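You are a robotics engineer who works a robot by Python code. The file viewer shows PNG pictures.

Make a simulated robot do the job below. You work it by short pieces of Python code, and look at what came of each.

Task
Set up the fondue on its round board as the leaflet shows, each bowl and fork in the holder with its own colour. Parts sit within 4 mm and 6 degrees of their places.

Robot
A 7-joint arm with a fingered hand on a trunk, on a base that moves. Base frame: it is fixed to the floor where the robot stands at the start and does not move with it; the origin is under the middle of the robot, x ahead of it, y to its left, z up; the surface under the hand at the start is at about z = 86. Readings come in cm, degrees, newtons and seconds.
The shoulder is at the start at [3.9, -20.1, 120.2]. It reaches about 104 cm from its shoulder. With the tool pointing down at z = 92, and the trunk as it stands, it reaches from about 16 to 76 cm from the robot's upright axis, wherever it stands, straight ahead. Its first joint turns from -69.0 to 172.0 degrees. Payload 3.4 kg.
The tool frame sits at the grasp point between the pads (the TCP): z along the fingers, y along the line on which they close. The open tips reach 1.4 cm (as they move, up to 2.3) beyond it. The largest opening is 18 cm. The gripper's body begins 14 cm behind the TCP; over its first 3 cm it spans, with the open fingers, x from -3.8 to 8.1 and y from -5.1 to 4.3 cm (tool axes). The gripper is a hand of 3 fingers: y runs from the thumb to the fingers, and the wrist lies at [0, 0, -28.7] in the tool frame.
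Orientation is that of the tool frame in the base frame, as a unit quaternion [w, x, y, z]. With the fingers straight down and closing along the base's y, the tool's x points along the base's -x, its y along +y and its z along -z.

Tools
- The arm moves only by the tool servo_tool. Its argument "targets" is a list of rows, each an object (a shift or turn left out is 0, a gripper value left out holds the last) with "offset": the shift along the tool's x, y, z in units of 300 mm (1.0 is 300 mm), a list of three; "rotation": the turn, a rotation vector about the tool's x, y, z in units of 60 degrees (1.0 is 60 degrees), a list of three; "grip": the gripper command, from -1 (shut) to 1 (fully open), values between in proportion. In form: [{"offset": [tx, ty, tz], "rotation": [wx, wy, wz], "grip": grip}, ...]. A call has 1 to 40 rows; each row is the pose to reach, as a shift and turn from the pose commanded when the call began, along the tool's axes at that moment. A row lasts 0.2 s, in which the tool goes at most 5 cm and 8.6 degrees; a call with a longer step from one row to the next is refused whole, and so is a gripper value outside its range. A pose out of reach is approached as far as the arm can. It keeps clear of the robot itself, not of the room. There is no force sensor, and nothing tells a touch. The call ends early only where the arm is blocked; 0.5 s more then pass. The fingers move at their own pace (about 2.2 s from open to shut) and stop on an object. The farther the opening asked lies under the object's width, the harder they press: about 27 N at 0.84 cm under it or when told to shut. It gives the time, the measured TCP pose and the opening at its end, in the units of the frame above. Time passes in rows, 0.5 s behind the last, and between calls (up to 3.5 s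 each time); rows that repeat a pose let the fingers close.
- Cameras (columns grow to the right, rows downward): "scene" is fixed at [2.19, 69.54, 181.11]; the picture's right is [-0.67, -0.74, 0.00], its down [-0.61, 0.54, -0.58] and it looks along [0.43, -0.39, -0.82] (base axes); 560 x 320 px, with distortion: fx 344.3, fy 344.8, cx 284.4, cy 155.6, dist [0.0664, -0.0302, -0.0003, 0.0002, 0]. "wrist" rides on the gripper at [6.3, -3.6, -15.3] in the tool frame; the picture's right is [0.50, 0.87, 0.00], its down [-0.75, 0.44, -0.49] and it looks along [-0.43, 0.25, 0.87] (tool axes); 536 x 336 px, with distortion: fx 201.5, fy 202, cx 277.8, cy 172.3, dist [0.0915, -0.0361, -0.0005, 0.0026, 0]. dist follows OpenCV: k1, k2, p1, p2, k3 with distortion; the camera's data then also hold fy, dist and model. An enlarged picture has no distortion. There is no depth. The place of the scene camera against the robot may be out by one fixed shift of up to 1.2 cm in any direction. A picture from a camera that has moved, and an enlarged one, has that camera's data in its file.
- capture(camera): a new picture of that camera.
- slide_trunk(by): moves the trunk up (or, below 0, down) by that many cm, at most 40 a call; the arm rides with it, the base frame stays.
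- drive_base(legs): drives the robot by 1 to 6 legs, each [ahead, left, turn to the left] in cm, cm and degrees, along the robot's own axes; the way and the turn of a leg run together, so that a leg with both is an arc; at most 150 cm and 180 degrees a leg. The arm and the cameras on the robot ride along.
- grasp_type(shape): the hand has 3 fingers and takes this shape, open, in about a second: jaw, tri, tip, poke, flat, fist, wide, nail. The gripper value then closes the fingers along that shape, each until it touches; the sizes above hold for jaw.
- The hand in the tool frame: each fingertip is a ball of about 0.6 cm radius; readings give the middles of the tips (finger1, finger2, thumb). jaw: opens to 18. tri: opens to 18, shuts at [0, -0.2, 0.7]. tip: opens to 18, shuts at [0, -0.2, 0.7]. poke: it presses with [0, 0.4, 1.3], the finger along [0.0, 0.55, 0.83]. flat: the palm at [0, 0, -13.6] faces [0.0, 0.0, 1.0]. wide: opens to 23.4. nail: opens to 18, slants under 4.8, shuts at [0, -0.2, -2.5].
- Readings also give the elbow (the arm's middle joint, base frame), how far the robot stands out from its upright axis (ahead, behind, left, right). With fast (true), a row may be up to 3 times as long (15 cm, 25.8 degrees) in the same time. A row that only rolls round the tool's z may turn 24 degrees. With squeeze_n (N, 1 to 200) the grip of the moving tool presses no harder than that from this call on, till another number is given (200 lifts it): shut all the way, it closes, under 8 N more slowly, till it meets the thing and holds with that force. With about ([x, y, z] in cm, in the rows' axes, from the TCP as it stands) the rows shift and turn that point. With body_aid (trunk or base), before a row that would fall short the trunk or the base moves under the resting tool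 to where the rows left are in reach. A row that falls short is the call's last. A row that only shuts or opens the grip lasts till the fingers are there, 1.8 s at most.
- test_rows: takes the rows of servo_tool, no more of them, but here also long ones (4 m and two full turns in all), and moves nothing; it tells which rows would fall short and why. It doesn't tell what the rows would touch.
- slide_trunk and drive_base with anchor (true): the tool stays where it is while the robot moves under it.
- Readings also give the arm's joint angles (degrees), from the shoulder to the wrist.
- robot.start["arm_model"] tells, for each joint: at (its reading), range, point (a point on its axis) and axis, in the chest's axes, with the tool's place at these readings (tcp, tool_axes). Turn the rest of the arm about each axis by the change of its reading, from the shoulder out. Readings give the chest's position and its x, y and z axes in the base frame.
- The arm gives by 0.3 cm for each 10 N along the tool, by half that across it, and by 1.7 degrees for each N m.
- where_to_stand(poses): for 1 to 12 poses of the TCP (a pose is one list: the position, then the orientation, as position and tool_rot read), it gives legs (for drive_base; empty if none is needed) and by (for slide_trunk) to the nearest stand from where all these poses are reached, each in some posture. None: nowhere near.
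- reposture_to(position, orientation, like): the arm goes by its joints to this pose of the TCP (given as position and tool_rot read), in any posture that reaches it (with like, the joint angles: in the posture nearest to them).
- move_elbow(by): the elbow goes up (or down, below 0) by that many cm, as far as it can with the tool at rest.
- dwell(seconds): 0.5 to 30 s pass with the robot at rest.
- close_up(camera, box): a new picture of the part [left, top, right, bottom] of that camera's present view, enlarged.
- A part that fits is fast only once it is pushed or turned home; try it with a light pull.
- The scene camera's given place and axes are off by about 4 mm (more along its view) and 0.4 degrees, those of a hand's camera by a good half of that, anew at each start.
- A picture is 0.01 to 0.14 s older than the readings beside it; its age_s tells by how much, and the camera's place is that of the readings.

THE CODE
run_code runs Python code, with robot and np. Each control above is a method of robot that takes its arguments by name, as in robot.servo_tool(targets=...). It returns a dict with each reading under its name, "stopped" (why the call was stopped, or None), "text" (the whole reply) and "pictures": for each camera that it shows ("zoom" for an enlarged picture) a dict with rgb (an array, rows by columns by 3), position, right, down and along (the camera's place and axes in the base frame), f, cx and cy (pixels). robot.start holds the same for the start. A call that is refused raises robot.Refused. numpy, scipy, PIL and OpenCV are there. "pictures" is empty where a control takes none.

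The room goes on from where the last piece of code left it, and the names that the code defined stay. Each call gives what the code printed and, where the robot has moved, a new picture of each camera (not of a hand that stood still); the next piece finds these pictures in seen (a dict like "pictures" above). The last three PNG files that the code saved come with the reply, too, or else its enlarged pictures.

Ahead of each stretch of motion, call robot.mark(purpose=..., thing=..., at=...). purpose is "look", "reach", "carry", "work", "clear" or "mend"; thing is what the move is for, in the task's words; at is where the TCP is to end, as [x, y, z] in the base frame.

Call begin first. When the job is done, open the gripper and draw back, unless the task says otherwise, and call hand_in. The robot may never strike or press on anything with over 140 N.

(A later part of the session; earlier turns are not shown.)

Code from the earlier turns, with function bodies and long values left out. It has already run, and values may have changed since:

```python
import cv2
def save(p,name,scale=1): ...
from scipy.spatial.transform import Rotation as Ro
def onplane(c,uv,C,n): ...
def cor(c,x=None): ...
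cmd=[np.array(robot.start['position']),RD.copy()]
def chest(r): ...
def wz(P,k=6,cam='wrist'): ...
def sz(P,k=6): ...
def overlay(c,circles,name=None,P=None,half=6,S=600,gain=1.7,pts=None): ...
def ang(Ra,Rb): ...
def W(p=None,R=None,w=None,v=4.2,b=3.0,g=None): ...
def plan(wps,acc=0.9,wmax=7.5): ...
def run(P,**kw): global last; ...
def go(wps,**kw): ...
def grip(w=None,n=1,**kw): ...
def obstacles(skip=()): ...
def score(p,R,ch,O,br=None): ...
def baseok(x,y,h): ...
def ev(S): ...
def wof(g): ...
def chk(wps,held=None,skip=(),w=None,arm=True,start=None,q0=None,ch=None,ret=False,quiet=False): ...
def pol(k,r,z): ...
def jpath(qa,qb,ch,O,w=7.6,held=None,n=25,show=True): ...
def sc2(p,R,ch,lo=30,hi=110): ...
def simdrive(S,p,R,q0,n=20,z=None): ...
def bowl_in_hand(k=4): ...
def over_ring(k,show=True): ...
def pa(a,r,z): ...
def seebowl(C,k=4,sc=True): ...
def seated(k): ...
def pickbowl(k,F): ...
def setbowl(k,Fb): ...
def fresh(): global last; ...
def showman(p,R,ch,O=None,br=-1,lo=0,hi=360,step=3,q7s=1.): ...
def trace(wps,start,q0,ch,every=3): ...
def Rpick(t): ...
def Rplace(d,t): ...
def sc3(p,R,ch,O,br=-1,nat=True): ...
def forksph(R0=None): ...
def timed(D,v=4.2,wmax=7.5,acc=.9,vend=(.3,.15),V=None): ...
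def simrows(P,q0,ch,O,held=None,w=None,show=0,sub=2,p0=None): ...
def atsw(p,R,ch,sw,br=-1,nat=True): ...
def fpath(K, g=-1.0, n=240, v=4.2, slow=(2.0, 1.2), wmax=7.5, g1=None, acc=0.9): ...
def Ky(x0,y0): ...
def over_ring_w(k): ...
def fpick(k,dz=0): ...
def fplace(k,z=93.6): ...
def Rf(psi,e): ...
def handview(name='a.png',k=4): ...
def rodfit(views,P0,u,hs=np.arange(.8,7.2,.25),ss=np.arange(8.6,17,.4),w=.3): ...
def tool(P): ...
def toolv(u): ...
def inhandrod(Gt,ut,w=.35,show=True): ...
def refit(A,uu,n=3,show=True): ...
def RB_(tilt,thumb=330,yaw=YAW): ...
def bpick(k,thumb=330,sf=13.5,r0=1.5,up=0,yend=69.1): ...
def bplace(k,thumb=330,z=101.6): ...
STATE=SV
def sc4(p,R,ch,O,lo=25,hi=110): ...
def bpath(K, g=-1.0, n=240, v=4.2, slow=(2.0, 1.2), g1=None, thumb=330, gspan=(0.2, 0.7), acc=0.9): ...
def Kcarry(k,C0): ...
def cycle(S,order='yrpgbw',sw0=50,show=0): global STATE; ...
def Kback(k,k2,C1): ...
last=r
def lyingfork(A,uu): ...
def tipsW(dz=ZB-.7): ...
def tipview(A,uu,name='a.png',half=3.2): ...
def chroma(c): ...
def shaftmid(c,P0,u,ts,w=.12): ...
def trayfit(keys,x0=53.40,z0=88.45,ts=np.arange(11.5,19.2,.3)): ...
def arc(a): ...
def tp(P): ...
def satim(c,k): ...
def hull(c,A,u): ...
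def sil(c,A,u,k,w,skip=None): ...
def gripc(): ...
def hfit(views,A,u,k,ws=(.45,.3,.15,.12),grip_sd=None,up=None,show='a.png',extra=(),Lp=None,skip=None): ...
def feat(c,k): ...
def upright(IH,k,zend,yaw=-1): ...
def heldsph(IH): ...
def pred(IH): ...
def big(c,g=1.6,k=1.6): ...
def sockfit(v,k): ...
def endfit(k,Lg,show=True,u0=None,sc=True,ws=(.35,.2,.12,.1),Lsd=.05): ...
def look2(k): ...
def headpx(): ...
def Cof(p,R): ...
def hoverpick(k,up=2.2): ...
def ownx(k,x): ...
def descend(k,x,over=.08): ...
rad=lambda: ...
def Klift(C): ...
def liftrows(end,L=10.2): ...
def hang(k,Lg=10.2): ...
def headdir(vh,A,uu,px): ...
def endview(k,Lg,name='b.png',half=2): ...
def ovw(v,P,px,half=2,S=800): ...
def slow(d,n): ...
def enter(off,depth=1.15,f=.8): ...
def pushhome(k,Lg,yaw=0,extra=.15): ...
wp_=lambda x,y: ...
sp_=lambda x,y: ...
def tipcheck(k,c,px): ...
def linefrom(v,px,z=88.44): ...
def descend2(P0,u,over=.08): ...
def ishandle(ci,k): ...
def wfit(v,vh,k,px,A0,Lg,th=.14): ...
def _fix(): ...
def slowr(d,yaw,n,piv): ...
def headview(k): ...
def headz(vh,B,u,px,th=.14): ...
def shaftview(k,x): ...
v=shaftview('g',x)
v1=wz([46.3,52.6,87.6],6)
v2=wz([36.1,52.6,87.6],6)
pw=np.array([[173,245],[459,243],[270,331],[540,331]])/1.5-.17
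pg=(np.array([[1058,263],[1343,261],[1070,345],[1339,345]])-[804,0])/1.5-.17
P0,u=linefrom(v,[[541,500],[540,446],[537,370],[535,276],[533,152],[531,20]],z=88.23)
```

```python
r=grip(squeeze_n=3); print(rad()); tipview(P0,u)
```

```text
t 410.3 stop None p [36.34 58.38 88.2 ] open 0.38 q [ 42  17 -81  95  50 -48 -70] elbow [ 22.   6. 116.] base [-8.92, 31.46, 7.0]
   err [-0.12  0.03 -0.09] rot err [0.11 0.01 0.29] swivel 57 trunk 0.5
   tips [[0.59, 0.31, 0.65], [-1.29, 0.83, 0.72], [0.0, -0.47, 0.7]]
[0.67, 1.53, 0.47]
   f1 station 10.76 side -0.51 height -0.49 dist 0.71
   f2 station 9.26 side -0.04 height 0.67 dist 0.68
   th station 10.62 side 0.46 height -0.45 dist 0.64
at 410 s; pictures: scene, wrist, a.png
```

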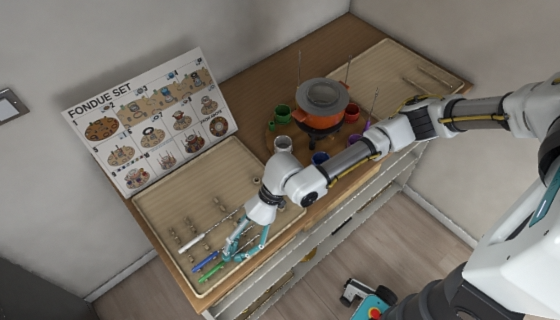

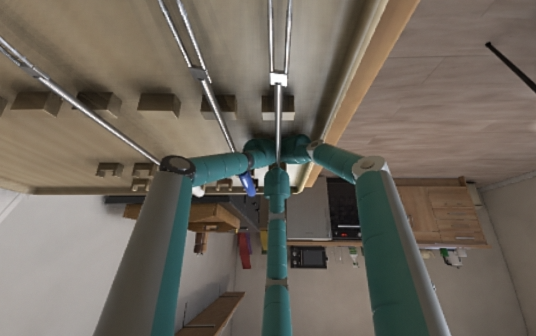

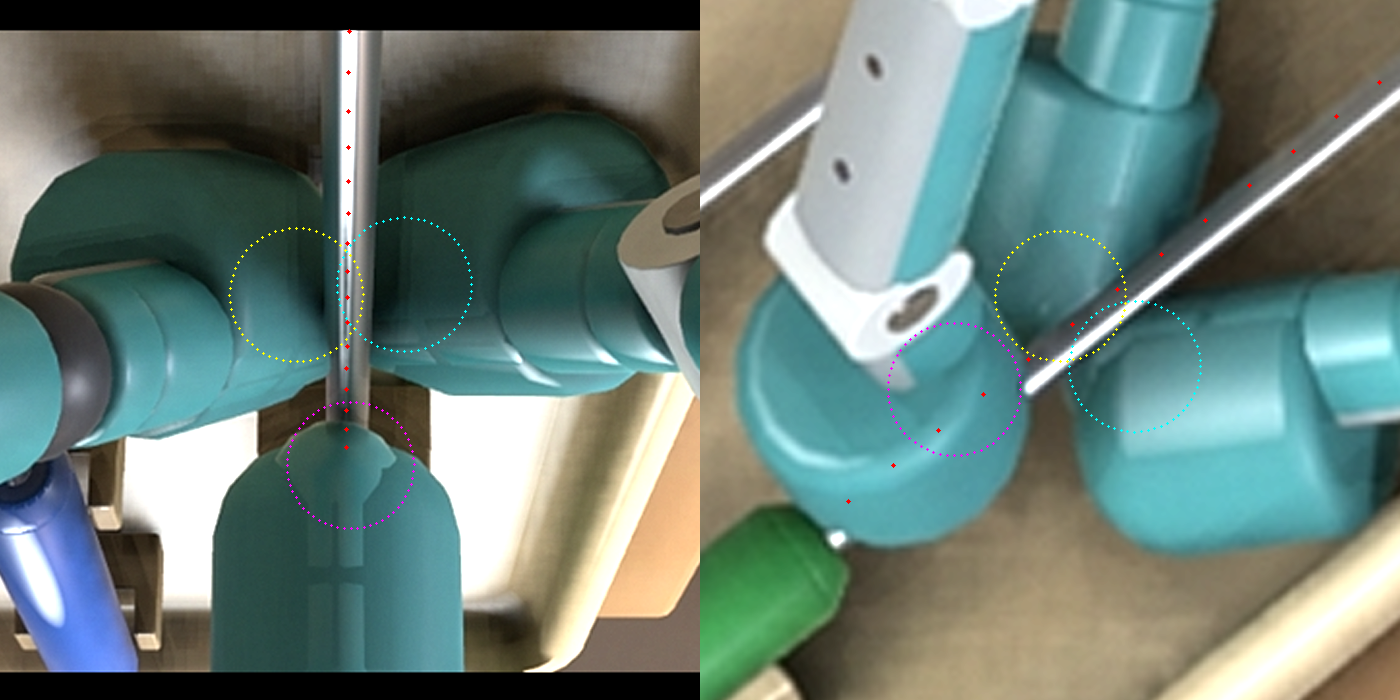

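```python
def liftrows(end,L=10.2):
    p0=cmd[0].copy(); R=cmd[1].copy(); arc=lambda a:np.array([0,L*(1-np.cos(np.radians(a))),L*np.sin(np.radians(a))])
    rows=[(p0+arc(a),R,-1.) for a in(2,6,12,19,27,36)]; C=Cof(rows[-1][0],R); h=L-10.2
    K=[[*C,40],[C[0],C[1]+1.1,C[2]+2,39],[C[0],C[1]+1.2,C[2]+5+h*.4,32],[(C[0]*2+end[0])/3,C[1]-3,102.7+h,15],[*end,2.5]]
    return rows+bpath(K,slow=(4,2.0))
P=liftrows([46,47,104.5],L=10.9); STATE['fork']['g']='hand'; print(tp(P))
_=simrows(P,last['joint angles'],chest(last),obstacles(),None,.3,show=2)
```

```text
every row is in reach
    0 [36. 58. 89.] z [ 0.   0.6 -0.8] x [-0.5 -0.7 -0.6] [ 42  17 -81  95  51 -47 -70] sw 57 E [ 22.   6. 116.] trayL/pad -0.6, bfork/pad 0.0 
    2 [36. 59. 91.] z [ 0.   0.6 -0.8] x [-0.5 -0.7 -0.6] [ 43  18 -80  97  51 -49 -69] sw 57 E [ 23.   6. 116.] bfork/pad 0.5, trayL/pad 1.3 
    4 [36. 60. 93.] z [ 0.   0.6 -0.8] x [-0.5 -0.7 -0.6] [ 45  17 -79  99  51 -52 -67] sw 57 E [ 23.   7. 117.] bfork/pad 2.7, trayL/pad 4.0 
    6 [36. 61. 95.] z [ 0.   0.6 -0.8] x [-0.5 -0.7 -0.6] [ 46  16 -79 100  52 -54 -65] sw 56 E [ 24.   8. 117.] bfork/pad 4.3, trayL/pad 6.1 
    8 [37. 61. 99.] z [ 0.   0.6 -0.8] x [-0.5 -0.7 -0.5] [ 51  13 -79 100  54 -63 -61] sw 57 E [ 26.  10. 120.] bfork/pad 7.4, trayL/pad 9.3 
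    10 [ 39.  59. 102.] z [ 0.   0.4 -0.9] x [-0.5 -0.8 -0.3] [ 60  10 -79  98  61 -77 -59] sw 62 E [ 29.  12. 124.] bfork/pad 11.2, wfork/pad 12.5 
    12 [ 42.  53. 104.] z [ 0.   0.2 -1. ] x [-0.5 -0.8 -0.2] [ 67   9 -79  94  68 -88 -61] sw 67 E [ 31.  13. 129.] bfork/pad 13.5, wfork/pad 13.6 
    14 [ 45.  49. 105.] z [ 0.   0.1 -1. ] x [-0.5 -0.9 -0.1] [ 70  11 -79  91  70 -92 -65] sw 69 E [ 32.  12. 130.] wfork/pad 14.2, bfork/pad 14.6 
    16 [ 46.  47. 105.] z [ 0.  0. -1.] x [-0.5 -0.9 -0. ] [ 70  11 -80  90  71 -94 -66] sw 70 E [ 32.  12. 131.] wfork/pad 14.4, bfork/pad 15.1 
17 rows; trayL/pad@0 -0.6, bfork/pad@1 -0.0, table/pad@0 0.1, wfork/mid@0 5.6, pfork/elbow@6 10.7, pot/fore@0 14.1 | fails 0 margin 21 body 18 maxstep 7 q [ 70  11 -80  90  71 -94 -66] sw 70
at 410 s; pictures: scene, wrist
```

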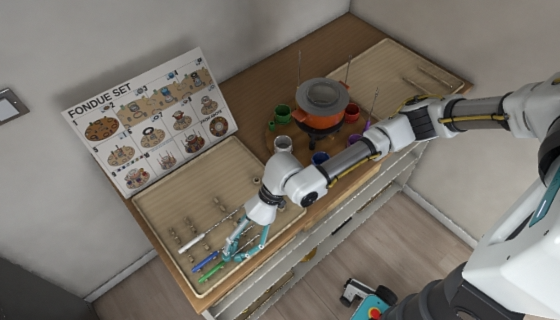

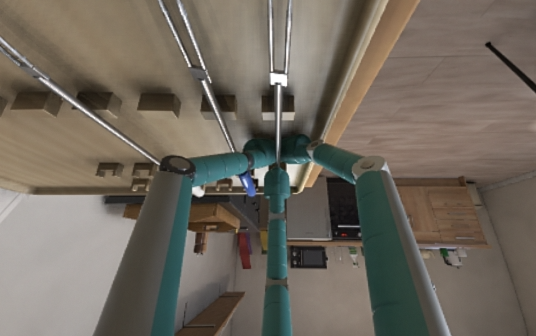

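```python
robot.mark(purpose='carry',thing='green fork',at=[46,47,104.5])
run(P); print(rad()); A,uu,vh=hang('g',10.8)
```

```text
t 414.3 stop None p [ 46.    46.87 104.8 ] open 0.01 q [ 70  11 -79  91  71 -94 -65] elbow [ 32.  12. 131.] base [-8.92, 31.45, 7.0]
   err [ 0.   -0.11 -0.05] rot err [-0.03 -0.14 -0.1 ] swivel 70 trunk 0.5
[0.5, 1.1, 0.12]
end [45.99 47.65 93.78] tilt deg [-1.69 -1.83] pts [33, 102] med 0.021 grip at 10.70 off [-0.05  0.12  0.  ]
tool [-0.24  0.2  11.04] [ 0.    0.03 -1.  ]
at 414 s; pictures: scene, wrist, a.png, b.png
```

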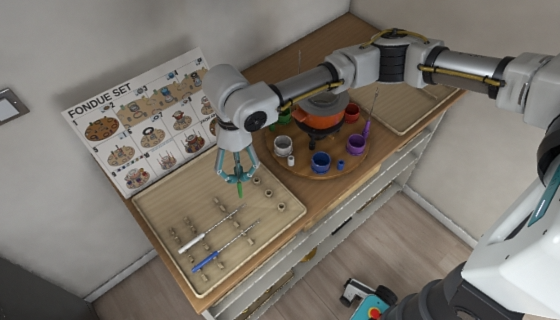

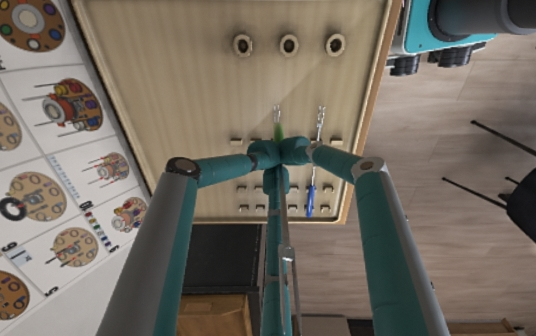

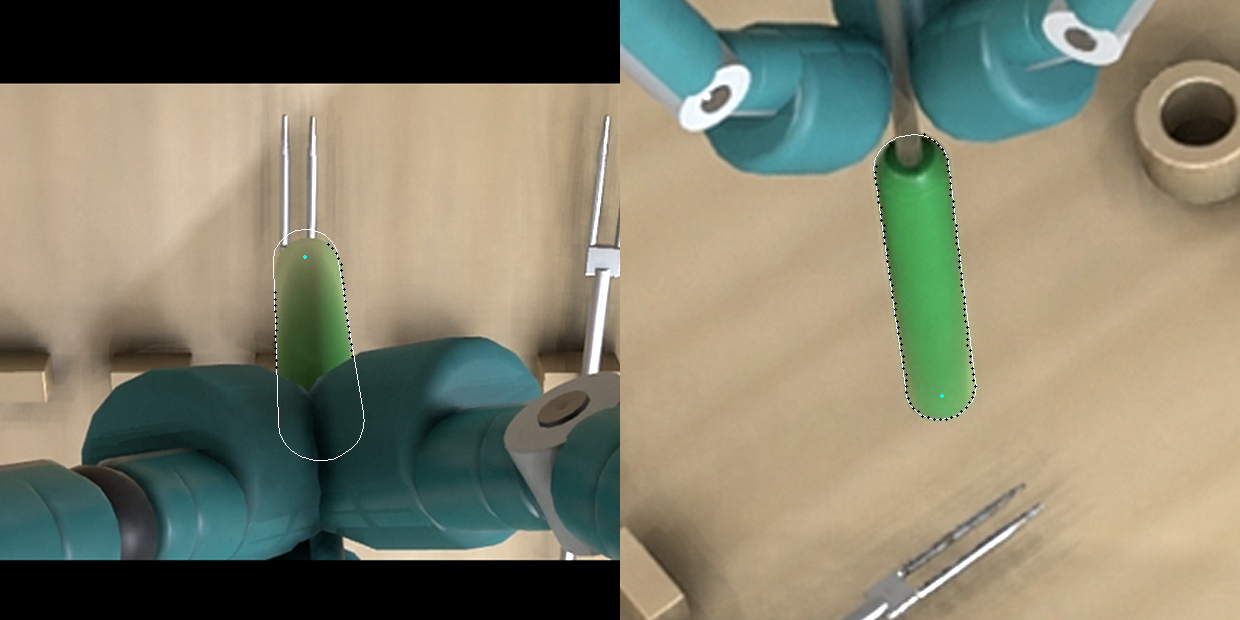

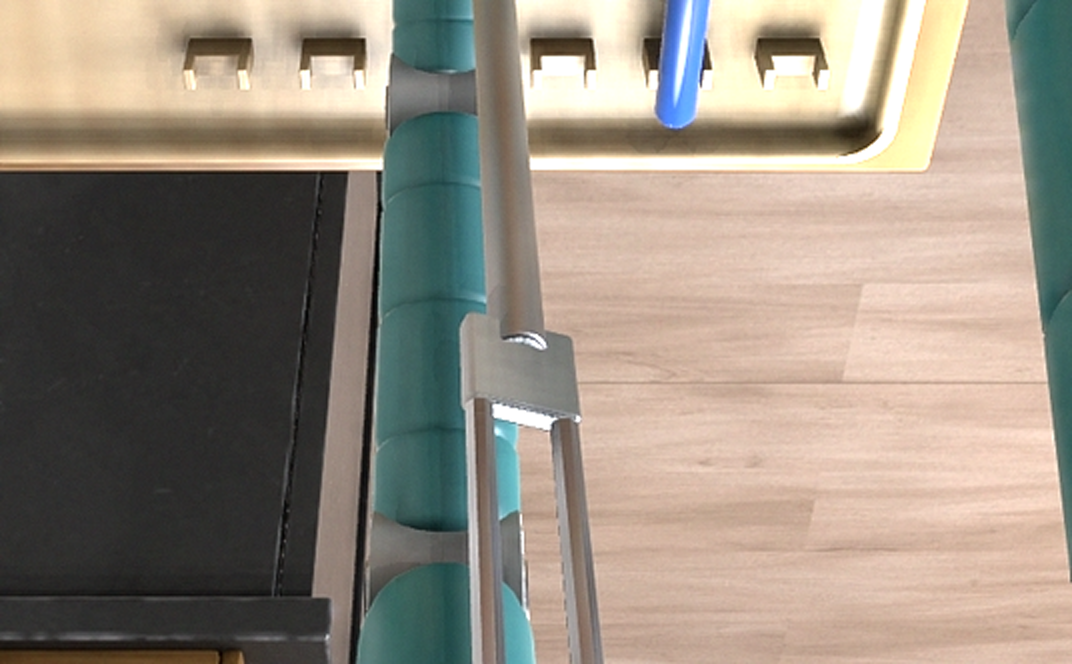

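```python
print(last['fingertips']); Gc=gripc(); print(tool(Gc))
T=tipsW(); Pm=np.mean(T,0); v=wz(Pm,6); s=sz(Pm,6)
save(np.hstack([overlay(c,[(t,.6,c['along']) for t in T],P=Pm,half=2.6,S=800,gain=1.9,pts=[A+uu*t for t in np.arange(8,16,.5)]) for c in (v,s)]),'a.png')
c=robot.capture(camera='wrist'); print(c['text'][:600])
```

```text
[[0.39, 0.32, 0.71], [-0.98, 0.5, 0.76], [-0.08, -0.09, 0.69]]
[-0.27  0.6   0.35]
taken
at 414 s; pictures: a.png
```

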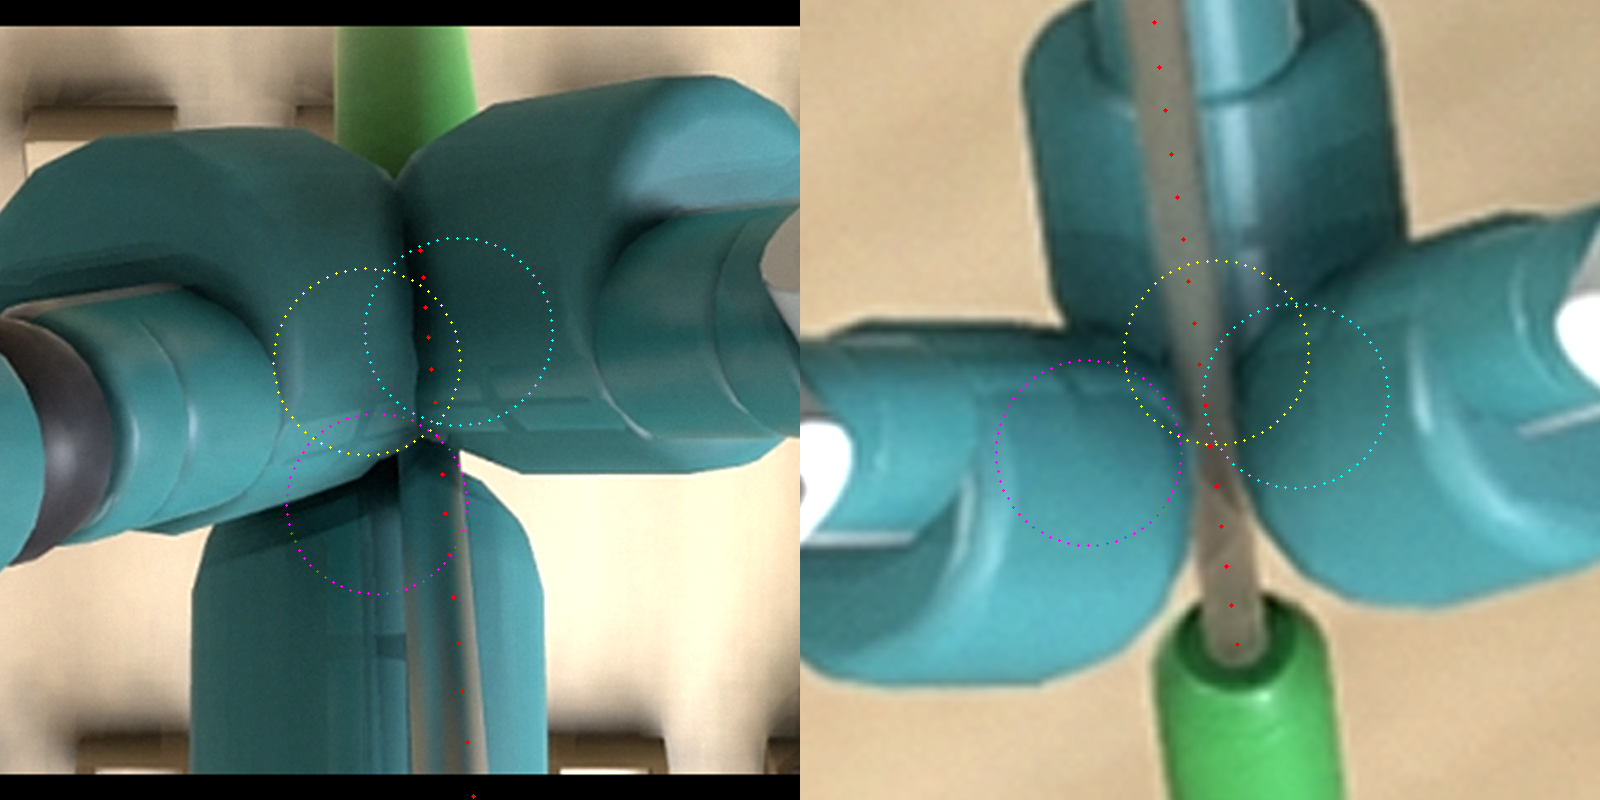

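```python
hp=[[474,397],[580,420]]
ish1=ishandle
def ishandle(ci,k):
    if k=='g': return ci[1]>.93*ci[0] and ci[1]>1.15*ci[2]
    return ish1(ci,k)
v2=wz(A+uu*3,5); A,uu,Lg=wfit(v2,vh,'g',hp,A+[0,.12,0],10.7); e=headdir(vh,A,uu,hp); print(A,uu)
IH=dict(A=tool(A),u=toolv(uu),e=toolv(e))
ph,Rh=upright(IH,'g',92.0,yaw=-1); print(ph,Rh[:,2],ang(Rh,cmd[1]),np.degrees(Ro.from_matrix(Rh@cmd[1].T).as_rotvec()))
```

```text
end [45.96 47.81 93.78] tilt deg [-1.53 -2.02] pts [48] med 0.011 grip at 10.70 off [-0.05 -0.   -0.  ]
  head edge at s=20.38 width 0.71 side -0.09
end [45.96 47.68 94.16] tilt deg [-1.6  -1.41] pts [48] med 0.010 grip at 10.32 off [-0.04 -0.   -0.  ]
  head edge at s=19.92 width 0.72 side -0.10
Lg 10.40 [-0.24  0.28 10.75] [-0.    0.03 -1.  ]
head width 0.75 prongs -21.3 centre-axis [ 0.15 -0.13  0.  ]
[45.91 47.68 94.08] [-0.03 -0.02  1.  ]
[ 63.27  21.51 102.73] [-0.03  0.01 -1.  ] 20.30397520054652 [-1.68  1.19 20.2 ]
at 414 s; pictures: a.png
```

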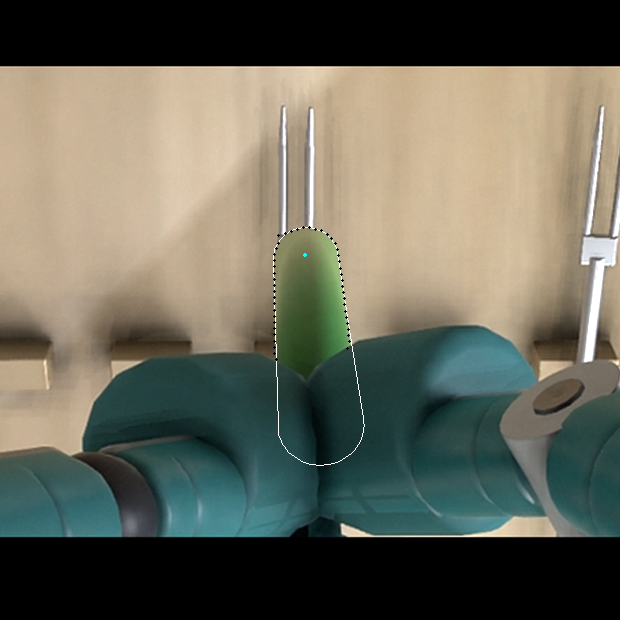

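```python
Lg=10.55; IH['A']=IH['A']-IH['u']*.15
ph,Rh=upright(IH,'g',92.05,yaw=-1)
Rm=Ro.from_rotvec(Ro.from_matrix(Rh@cmd[1].T).as_rotvec()*.6).as_matrix()@cmd[1]
wp=[W([55,39,104.7],Rm,v=2.6,b=5),W([62.5,27,104.7],Rh,v=2.6,b=3),W(ph+[0,0,1.6],Rh,v=2,b=1.2),W(ph,Rh,v=1.0)]
P=plan(wp,acc=.4)
_=simrows(P,last['joint angles'],chest(last),obstacles(),heldsph(IH),.3,show=2); print(tp(P)); print(STATE['bowl'])
```

```text
0 [ 46.  47. 105.] z [-0.  0. -1.] x [-0.5 -0.9 -0. ] [ 70  11 -79  90  71 -94 -67] sw 70 E [ 32.  12. 131.] wfork/held 5.2, trayL/held 6.8 
    2 [ 48.  45. 105.] z [-0.  0. -1.] x [-0.5 -0.9 -0. ] [ 71  12 -79  88  72 -94 -71] sw 70 E [ 32.  11. 131.] wfork/held 5.2, trayL/held 6.7 
    4 [ 50.  43. 105.] z [-0.  0. -1.] x [-0.4 -0.9 -0. ] [ 72  14 -79  85  73 -93 -79] sw 71 E [ 33.  10. 132.] wfork/held 6.5, trayL/held 6.7 
    6 [ 54.  40. 105.] z [-0.  0. -1.] x [-0.3 -0.9 -0. ] [ 73  15 -79  80  74 -92 -90] sw 73 E [ 33.   9. 133.] trayL/held 6.6, table/held 7.3 
    8 [ 57.  36. 105.] z [-0.  0. -1.] x [-0.3 -1.  -0. ] [  74   17  -79   75   75  -92 -100] sw 74 E [ 33.   8. 133.] trayL/held 6.6, table/held 7.2 
    10 [ 60.  32. 105.] z [-0.  0. -1.] x [-0.2 -1.  -0. ] [  75   19  -79   71   76  -91 -109] sw 75 E [ 33.   7. 134.] wbowl/held 5.9, trayL/held 6.6 
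    12 [ 62.  28. 105.] z [-0.  0. -1.] x [-0.2 -1.  -0. ] [  76   20  -79   66   77  -91 -117] sw 75 E [ 33.   6. 134.] wbowl/held 5.3, gS/held 5.4 
    14 [ 63.  24. 105.] z [-0.  0. -1.] x [-0.2 -1.  -0. ] [  76   23  -79   65   77  -90 -122] sw 76 E [ 33.   4. 135.] gS/held 2.6, pot/mid 5.1 
    16 [ 63.  22. 104.] z [-0.  0. -1.] x [-0.2 -1.  -0. ] [  75   25  -79   65   77  -90 -124] sw 76 E [ 32.   3. 134.] gS/held 1.7, gbowl/held 3.1 
    18 [ 63.  22. 103.] z [-0.  0. -1.] x [-0.2 -1.  -0. ] [  74   24  -79   64   77  -89 -124] sw 76 E [ 32.   3. 134.] gS/held 0.7, gbowl/held 2.7 
19 rows; gS/held@18 0.7, gbowl/held@18 2.7, pot/mid@18 3.4, board/held@18 3.8, wfork/held@1 5.2, wbowl/held@12 5.3 | fails 0 margin 21 body 24 maxstep 5 q [  74   24  -79   64   77  -89 -124] sw 76
every row is in reach
{'g': array([64.03, 15.81, 92.1 ]), 'y': array([61.39,  2.27, 92.1 ]), 'r': array([48.34, -2.22, 92.1 ]), 'p': array([37.93,  6.84, 92.1 ]), 'b': array([40.57, 20.39, 92.1 ]), 'w': array([53.62, 24.87, 92.1 ])}
at 414 s; pictures: scene, wrist
```

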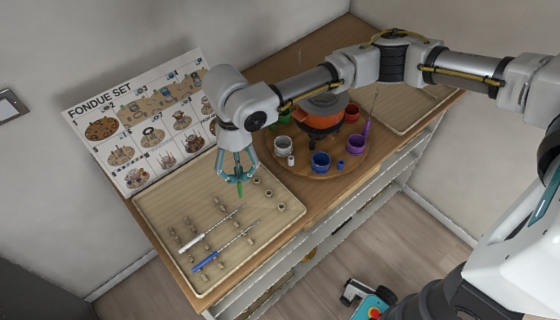

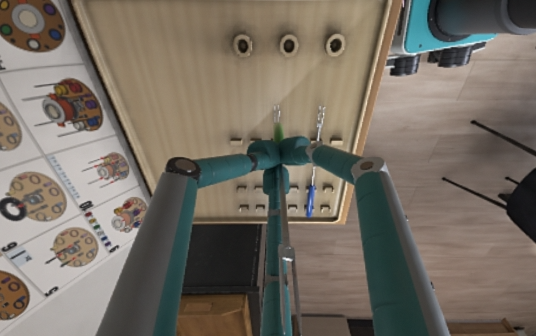

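```python
robot.mark(purpose='carry',thing='green fork',at=[63.2,21.6,99.0])
go([W([53,40.5,104.6],Rm,v=2.2)],acc=.4) if False else run(plan([W([53,40.5,104.6],Rm,v=2.2)],acc=.45))
print(rad(),last['fingertips'])
T=tipsW(); Pm=np.mean(T,0); v=wz(Pm,6); s=sz(Pm,6); A,uu=pred(IH)
save(np.hstack([overlay(c,[(t,.6,c['along']) for t in T],P=Pm,half=2.6,S=800,gain=1.9,pts=[A+uu*t for t in np.arange(8,16,.5)]) for c in (v,s)]),'a.png')
```

```text
t 416.5 stop None p [ 53.01  40.56 104.69] open 0.01 q [ 73  15 -79  82  74 -93 -89] elbow [ 33.   9. 132.] base [-8.92, 31.46, 7.0]
   err [0.01 0.06 0.09] rot err [ 0.09 -0.18  0.02] swivel 72 trunk 0.5
[0.5, 1.1, 0.12] [[0.39, 0.32, 0.71], [-0.98, 0.5, 0.76], [-0.08, -0.09, 0.69]]
at 417 s; pictures: scene, wrist, a.png
```

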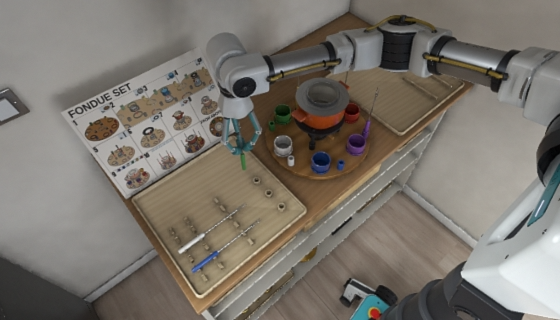

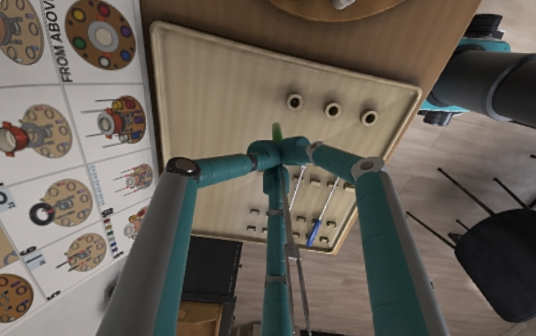

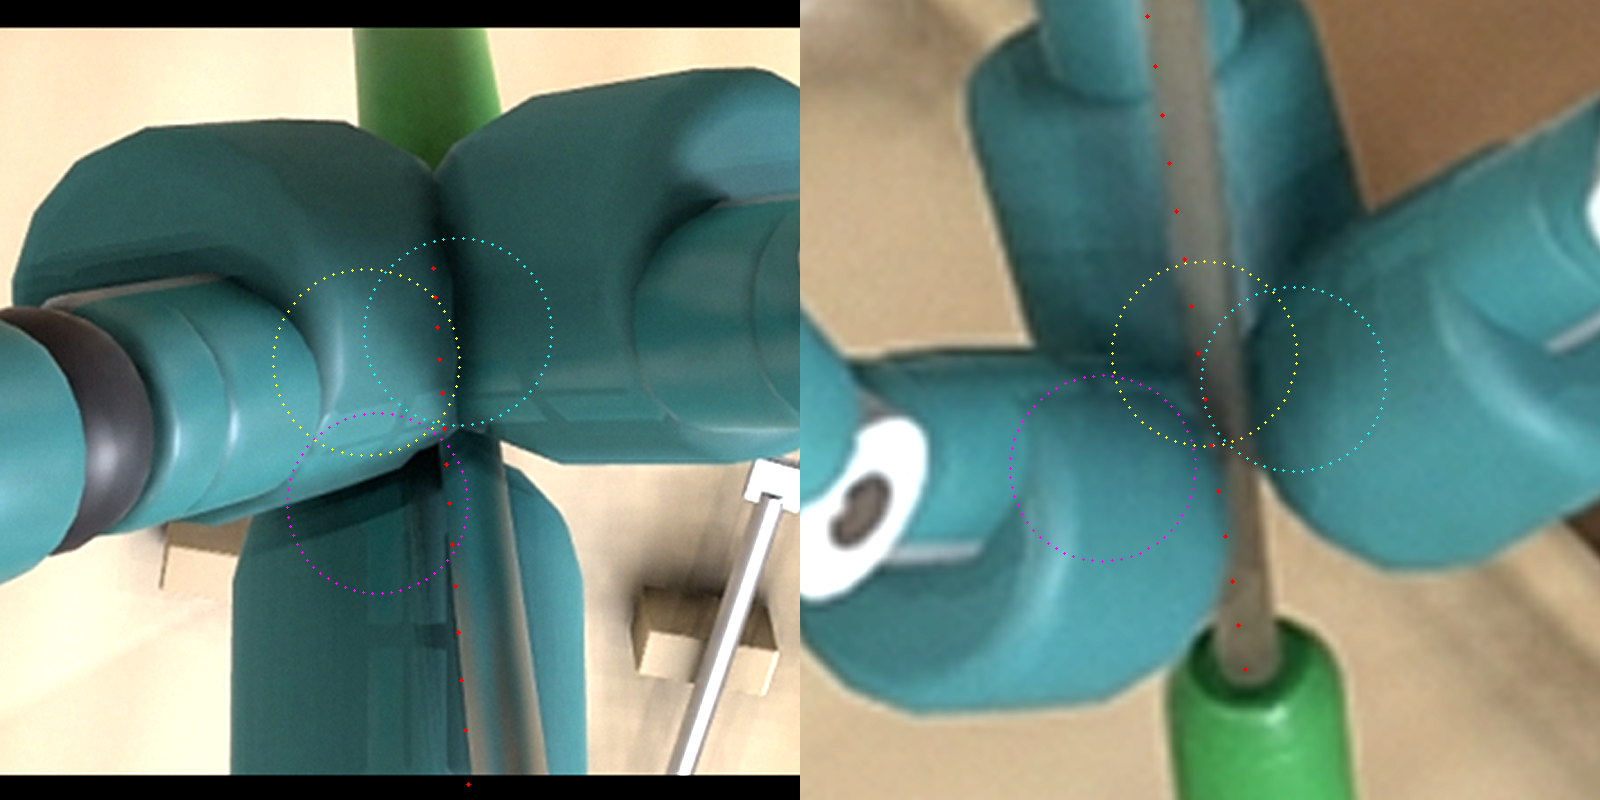

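```python
A,uu=pred(IH); vh=wz(A+uu*19.8,3.5); save(cv2.resize(np.clip(vh['rgb']*2.,0,255).astype(np.uint8),None,fx=2,fy=2,interpolation=cv2.INTER_CUBIC),'c.png')
wp=[W([62.5,27.5,104.6],Rh,v=2.6,b=3),W(ph+[0,0,1.5],Rh,v=2,b=1.2),W(ph,Rh,v=1.0)]
P=plan(wp,acc=.42); qd,res,inf=simrows(P,last['joint angles'],chest(last),obstacles(),heldsph(IH),.3); assert min(a[0] for a in res.values())>.5
run(P); print(rad()); v,s,Sc,Ai=endview('g',Lg)
```

```text
15 rows; gS/held@14 0.7, gbowl/held@14 2.7, pot/mid@14 3.4, board/held@14 3.8, wbowl/held@8 5.4, table/held@14 5.5 | fails 0 margin 22 body 25 maxstep 5 q [  74   24  -78   64   77  -89 -124] sw 76
t 420.1 stop None p [ 63.31  21.51 102.86] open 0.01 q [  74   25  -79   66   77  -89 -123] elbow [ 32.   3. 134.] base [-8.92, 31.46, 7.0]
   err [ 0.04 -0.   -0.07] rot err [-0.12 -0.19  0.05] swivel 77 trunk 0.5
[0.5, 1.1, 0.12]
wloc [] shift(base) [0. 0. 0.] turn [0. 0. 0.] res 0.000
socket outer [ 0.13  0.01 -0.06] 70 0.025  inner [ 0.12 -0.    0.  ] 77 0.025
height over the rim 0.69
at 420 s; pictures: scene, wrist, c.png, b.png
```

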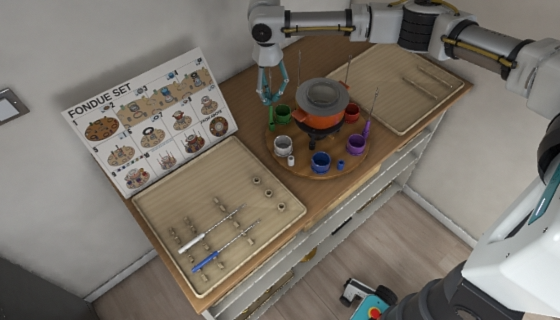

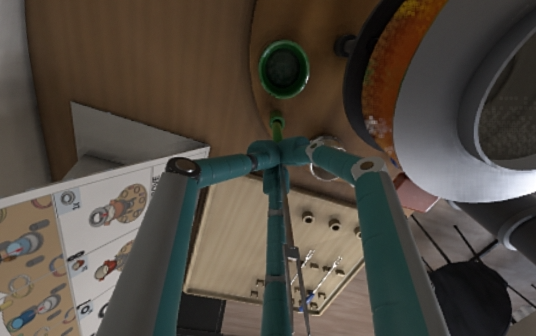

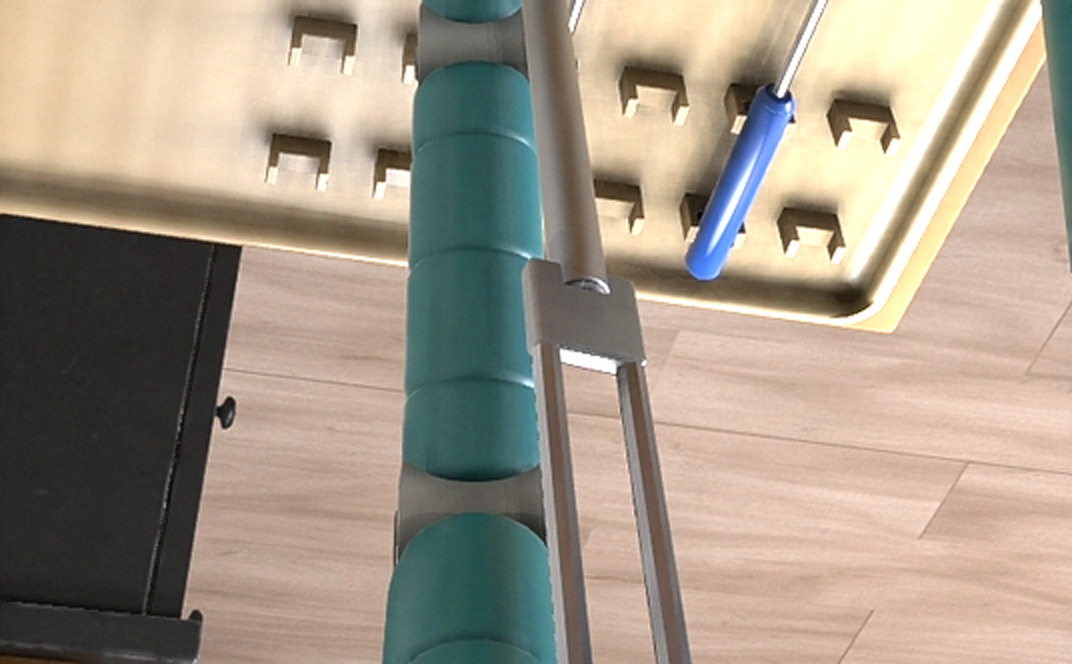

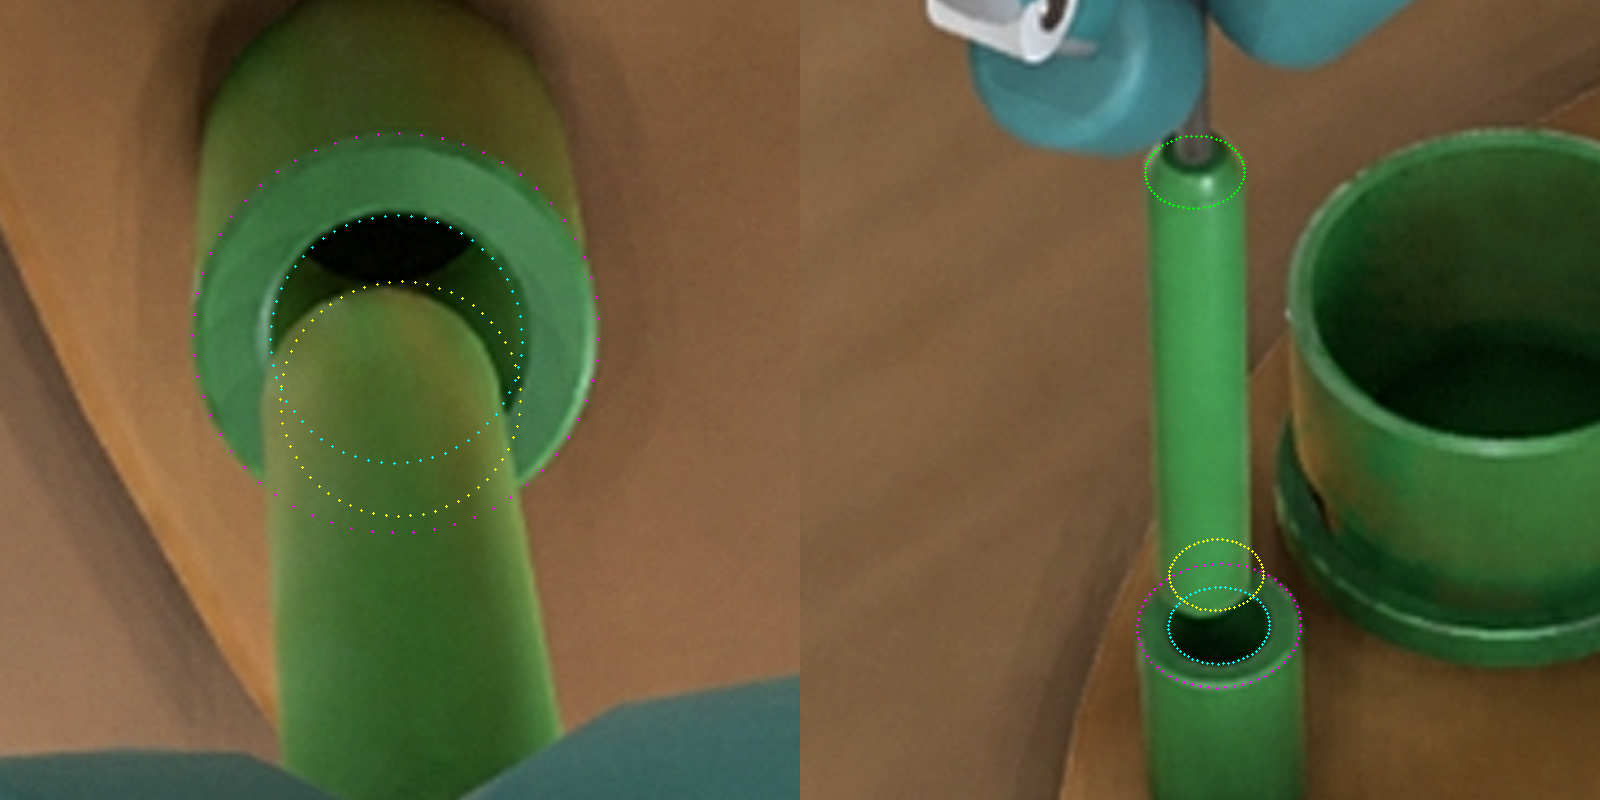

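```python
off=ovw(v,Ai+[0,0,.3],[381,404]); print(off)
c0=cmd[0].copy(); d=np.array([-off[0],-off[1],0])
run([(c0+d*a+[0,0,-b],cmd[1].copy(),-1.) for a,b in((.4,.08),(.85,.28),(1,.55),(1,.9),(1,1.3),(1,1.7))]); print(rad()); look2('g')
```

```text
[0.08 0.05 0.  ]
t 421.6 stop None p [ 63.22  21.54 101.14] open 0.01 q [  73   24  -79   65   76  -88 -123] elbow [ 32.   3. 133.] base [-8.92, 31.46, 7.0]
   err [ 0.03  0.08 -0.09] rot err [-0.12 -0.19  0.05] swivel 77 trunk 0.5
[0.54, 0.9, 0.12]
at 422 s; pictures: scene, wrist, a.png
```

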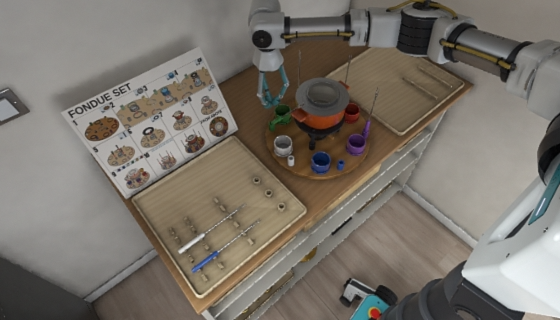

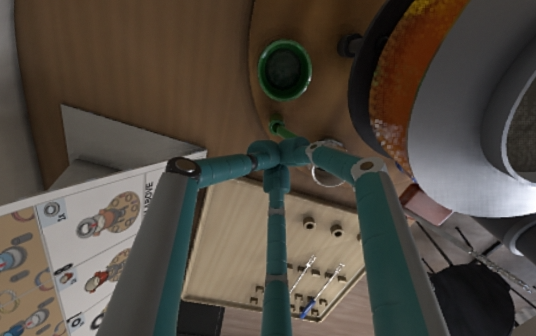

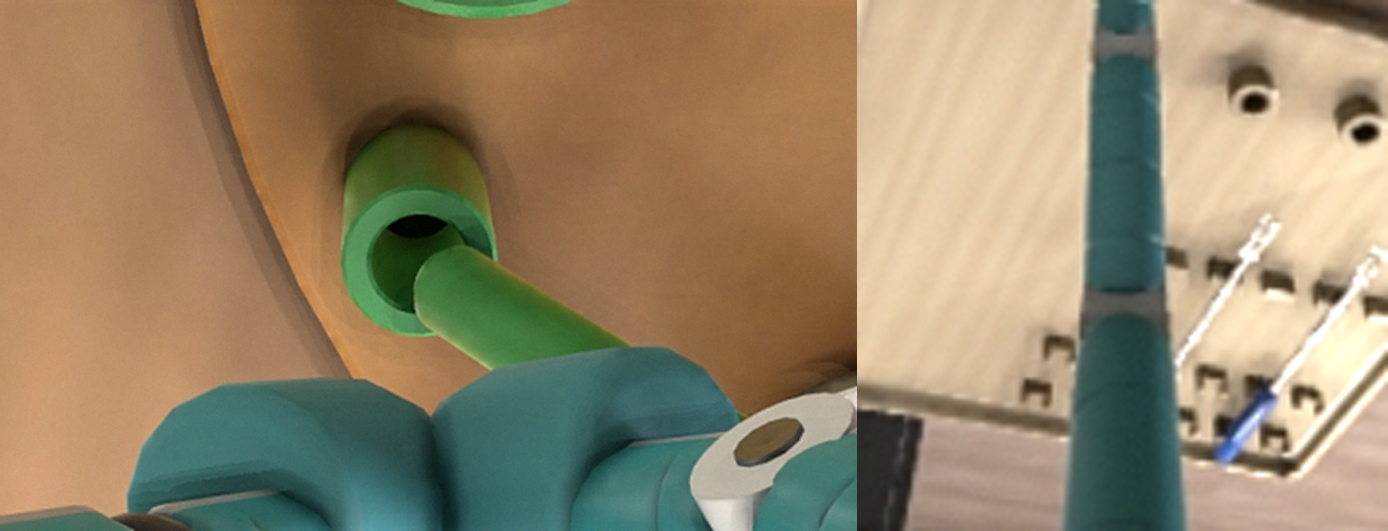

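```python
c=robot.capture(camera='wrist'); w_=c['pictures']['wrist']; save(cv2.resize(np.clip(w_['rgb']*1.7,0,255).astype(np.uint8),None,fx=2.2,fy=2.2,interpolation=cv2.INTER_CUBIC),'a.png')
s=sz([54,24,94],3); save(big(s,1.5,2.4),'b.png'); print(c['text'])
```

```text
taken
at 422 s; pictures: a.png, b.png
```

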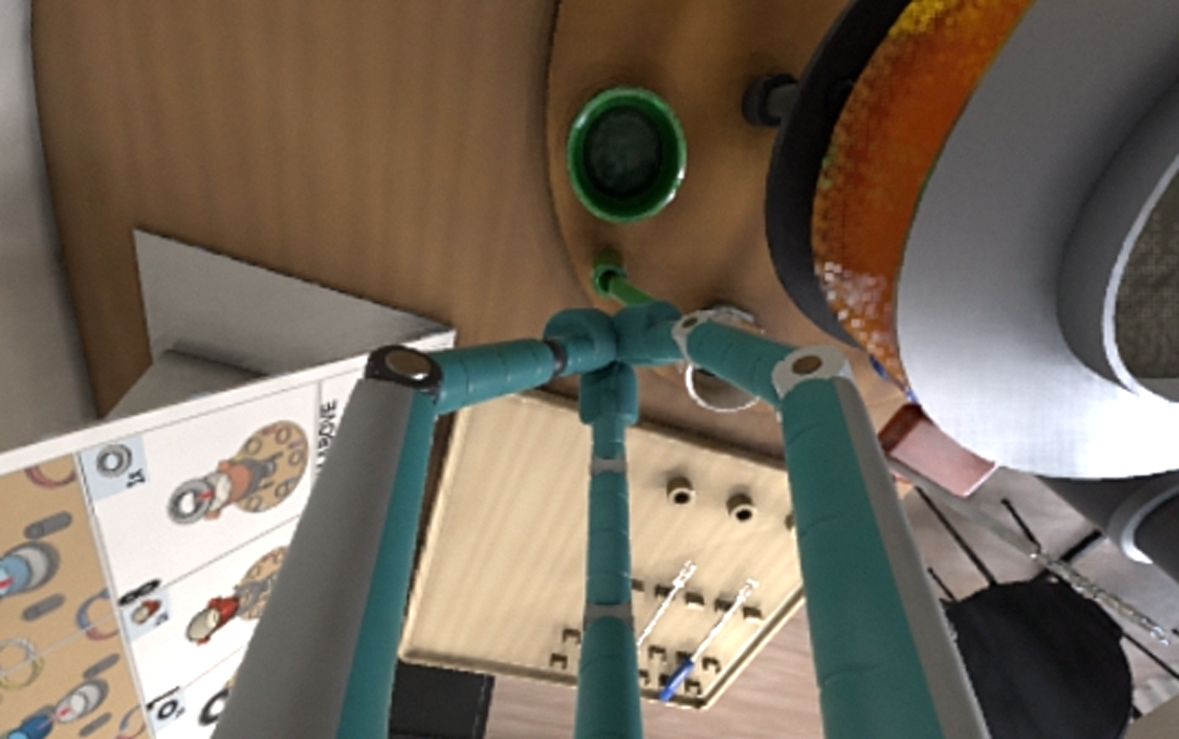

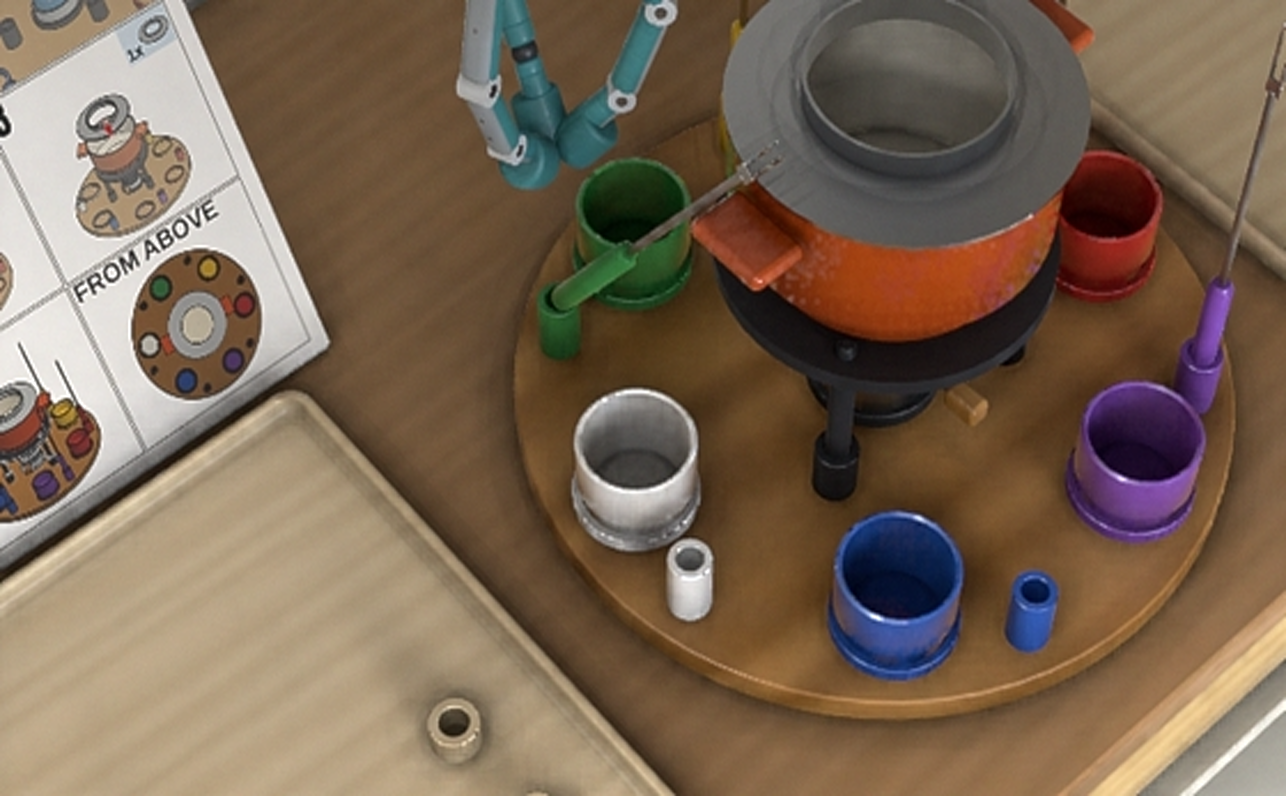

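```python
s1=sz([60.5,22,95],6); s2=sz([52.5,22,105],6); w1=wz([61.5,22,93],6); w2=wz([51.5,22.3,106],3.5)
up2=lambda c,g:cv2.resize(np.clip(c['rgb']*float(g),0,255).astype(np.uint8),None,fx=2.5,fy=2.5,interpolation=cv2.INTER_CUBIC)
save(up2(s1,1.7),'a.png'); save(up2(s2,1.7),'b.png'); save(up2(w2,1.9),'c.png'); print(s1['rgb'].shape,w2['rgb'].shape)
```

```text
(318, 560, 3) (332, 536, 3)
at 422 s; pictures: a.png, b.png, c.png
```

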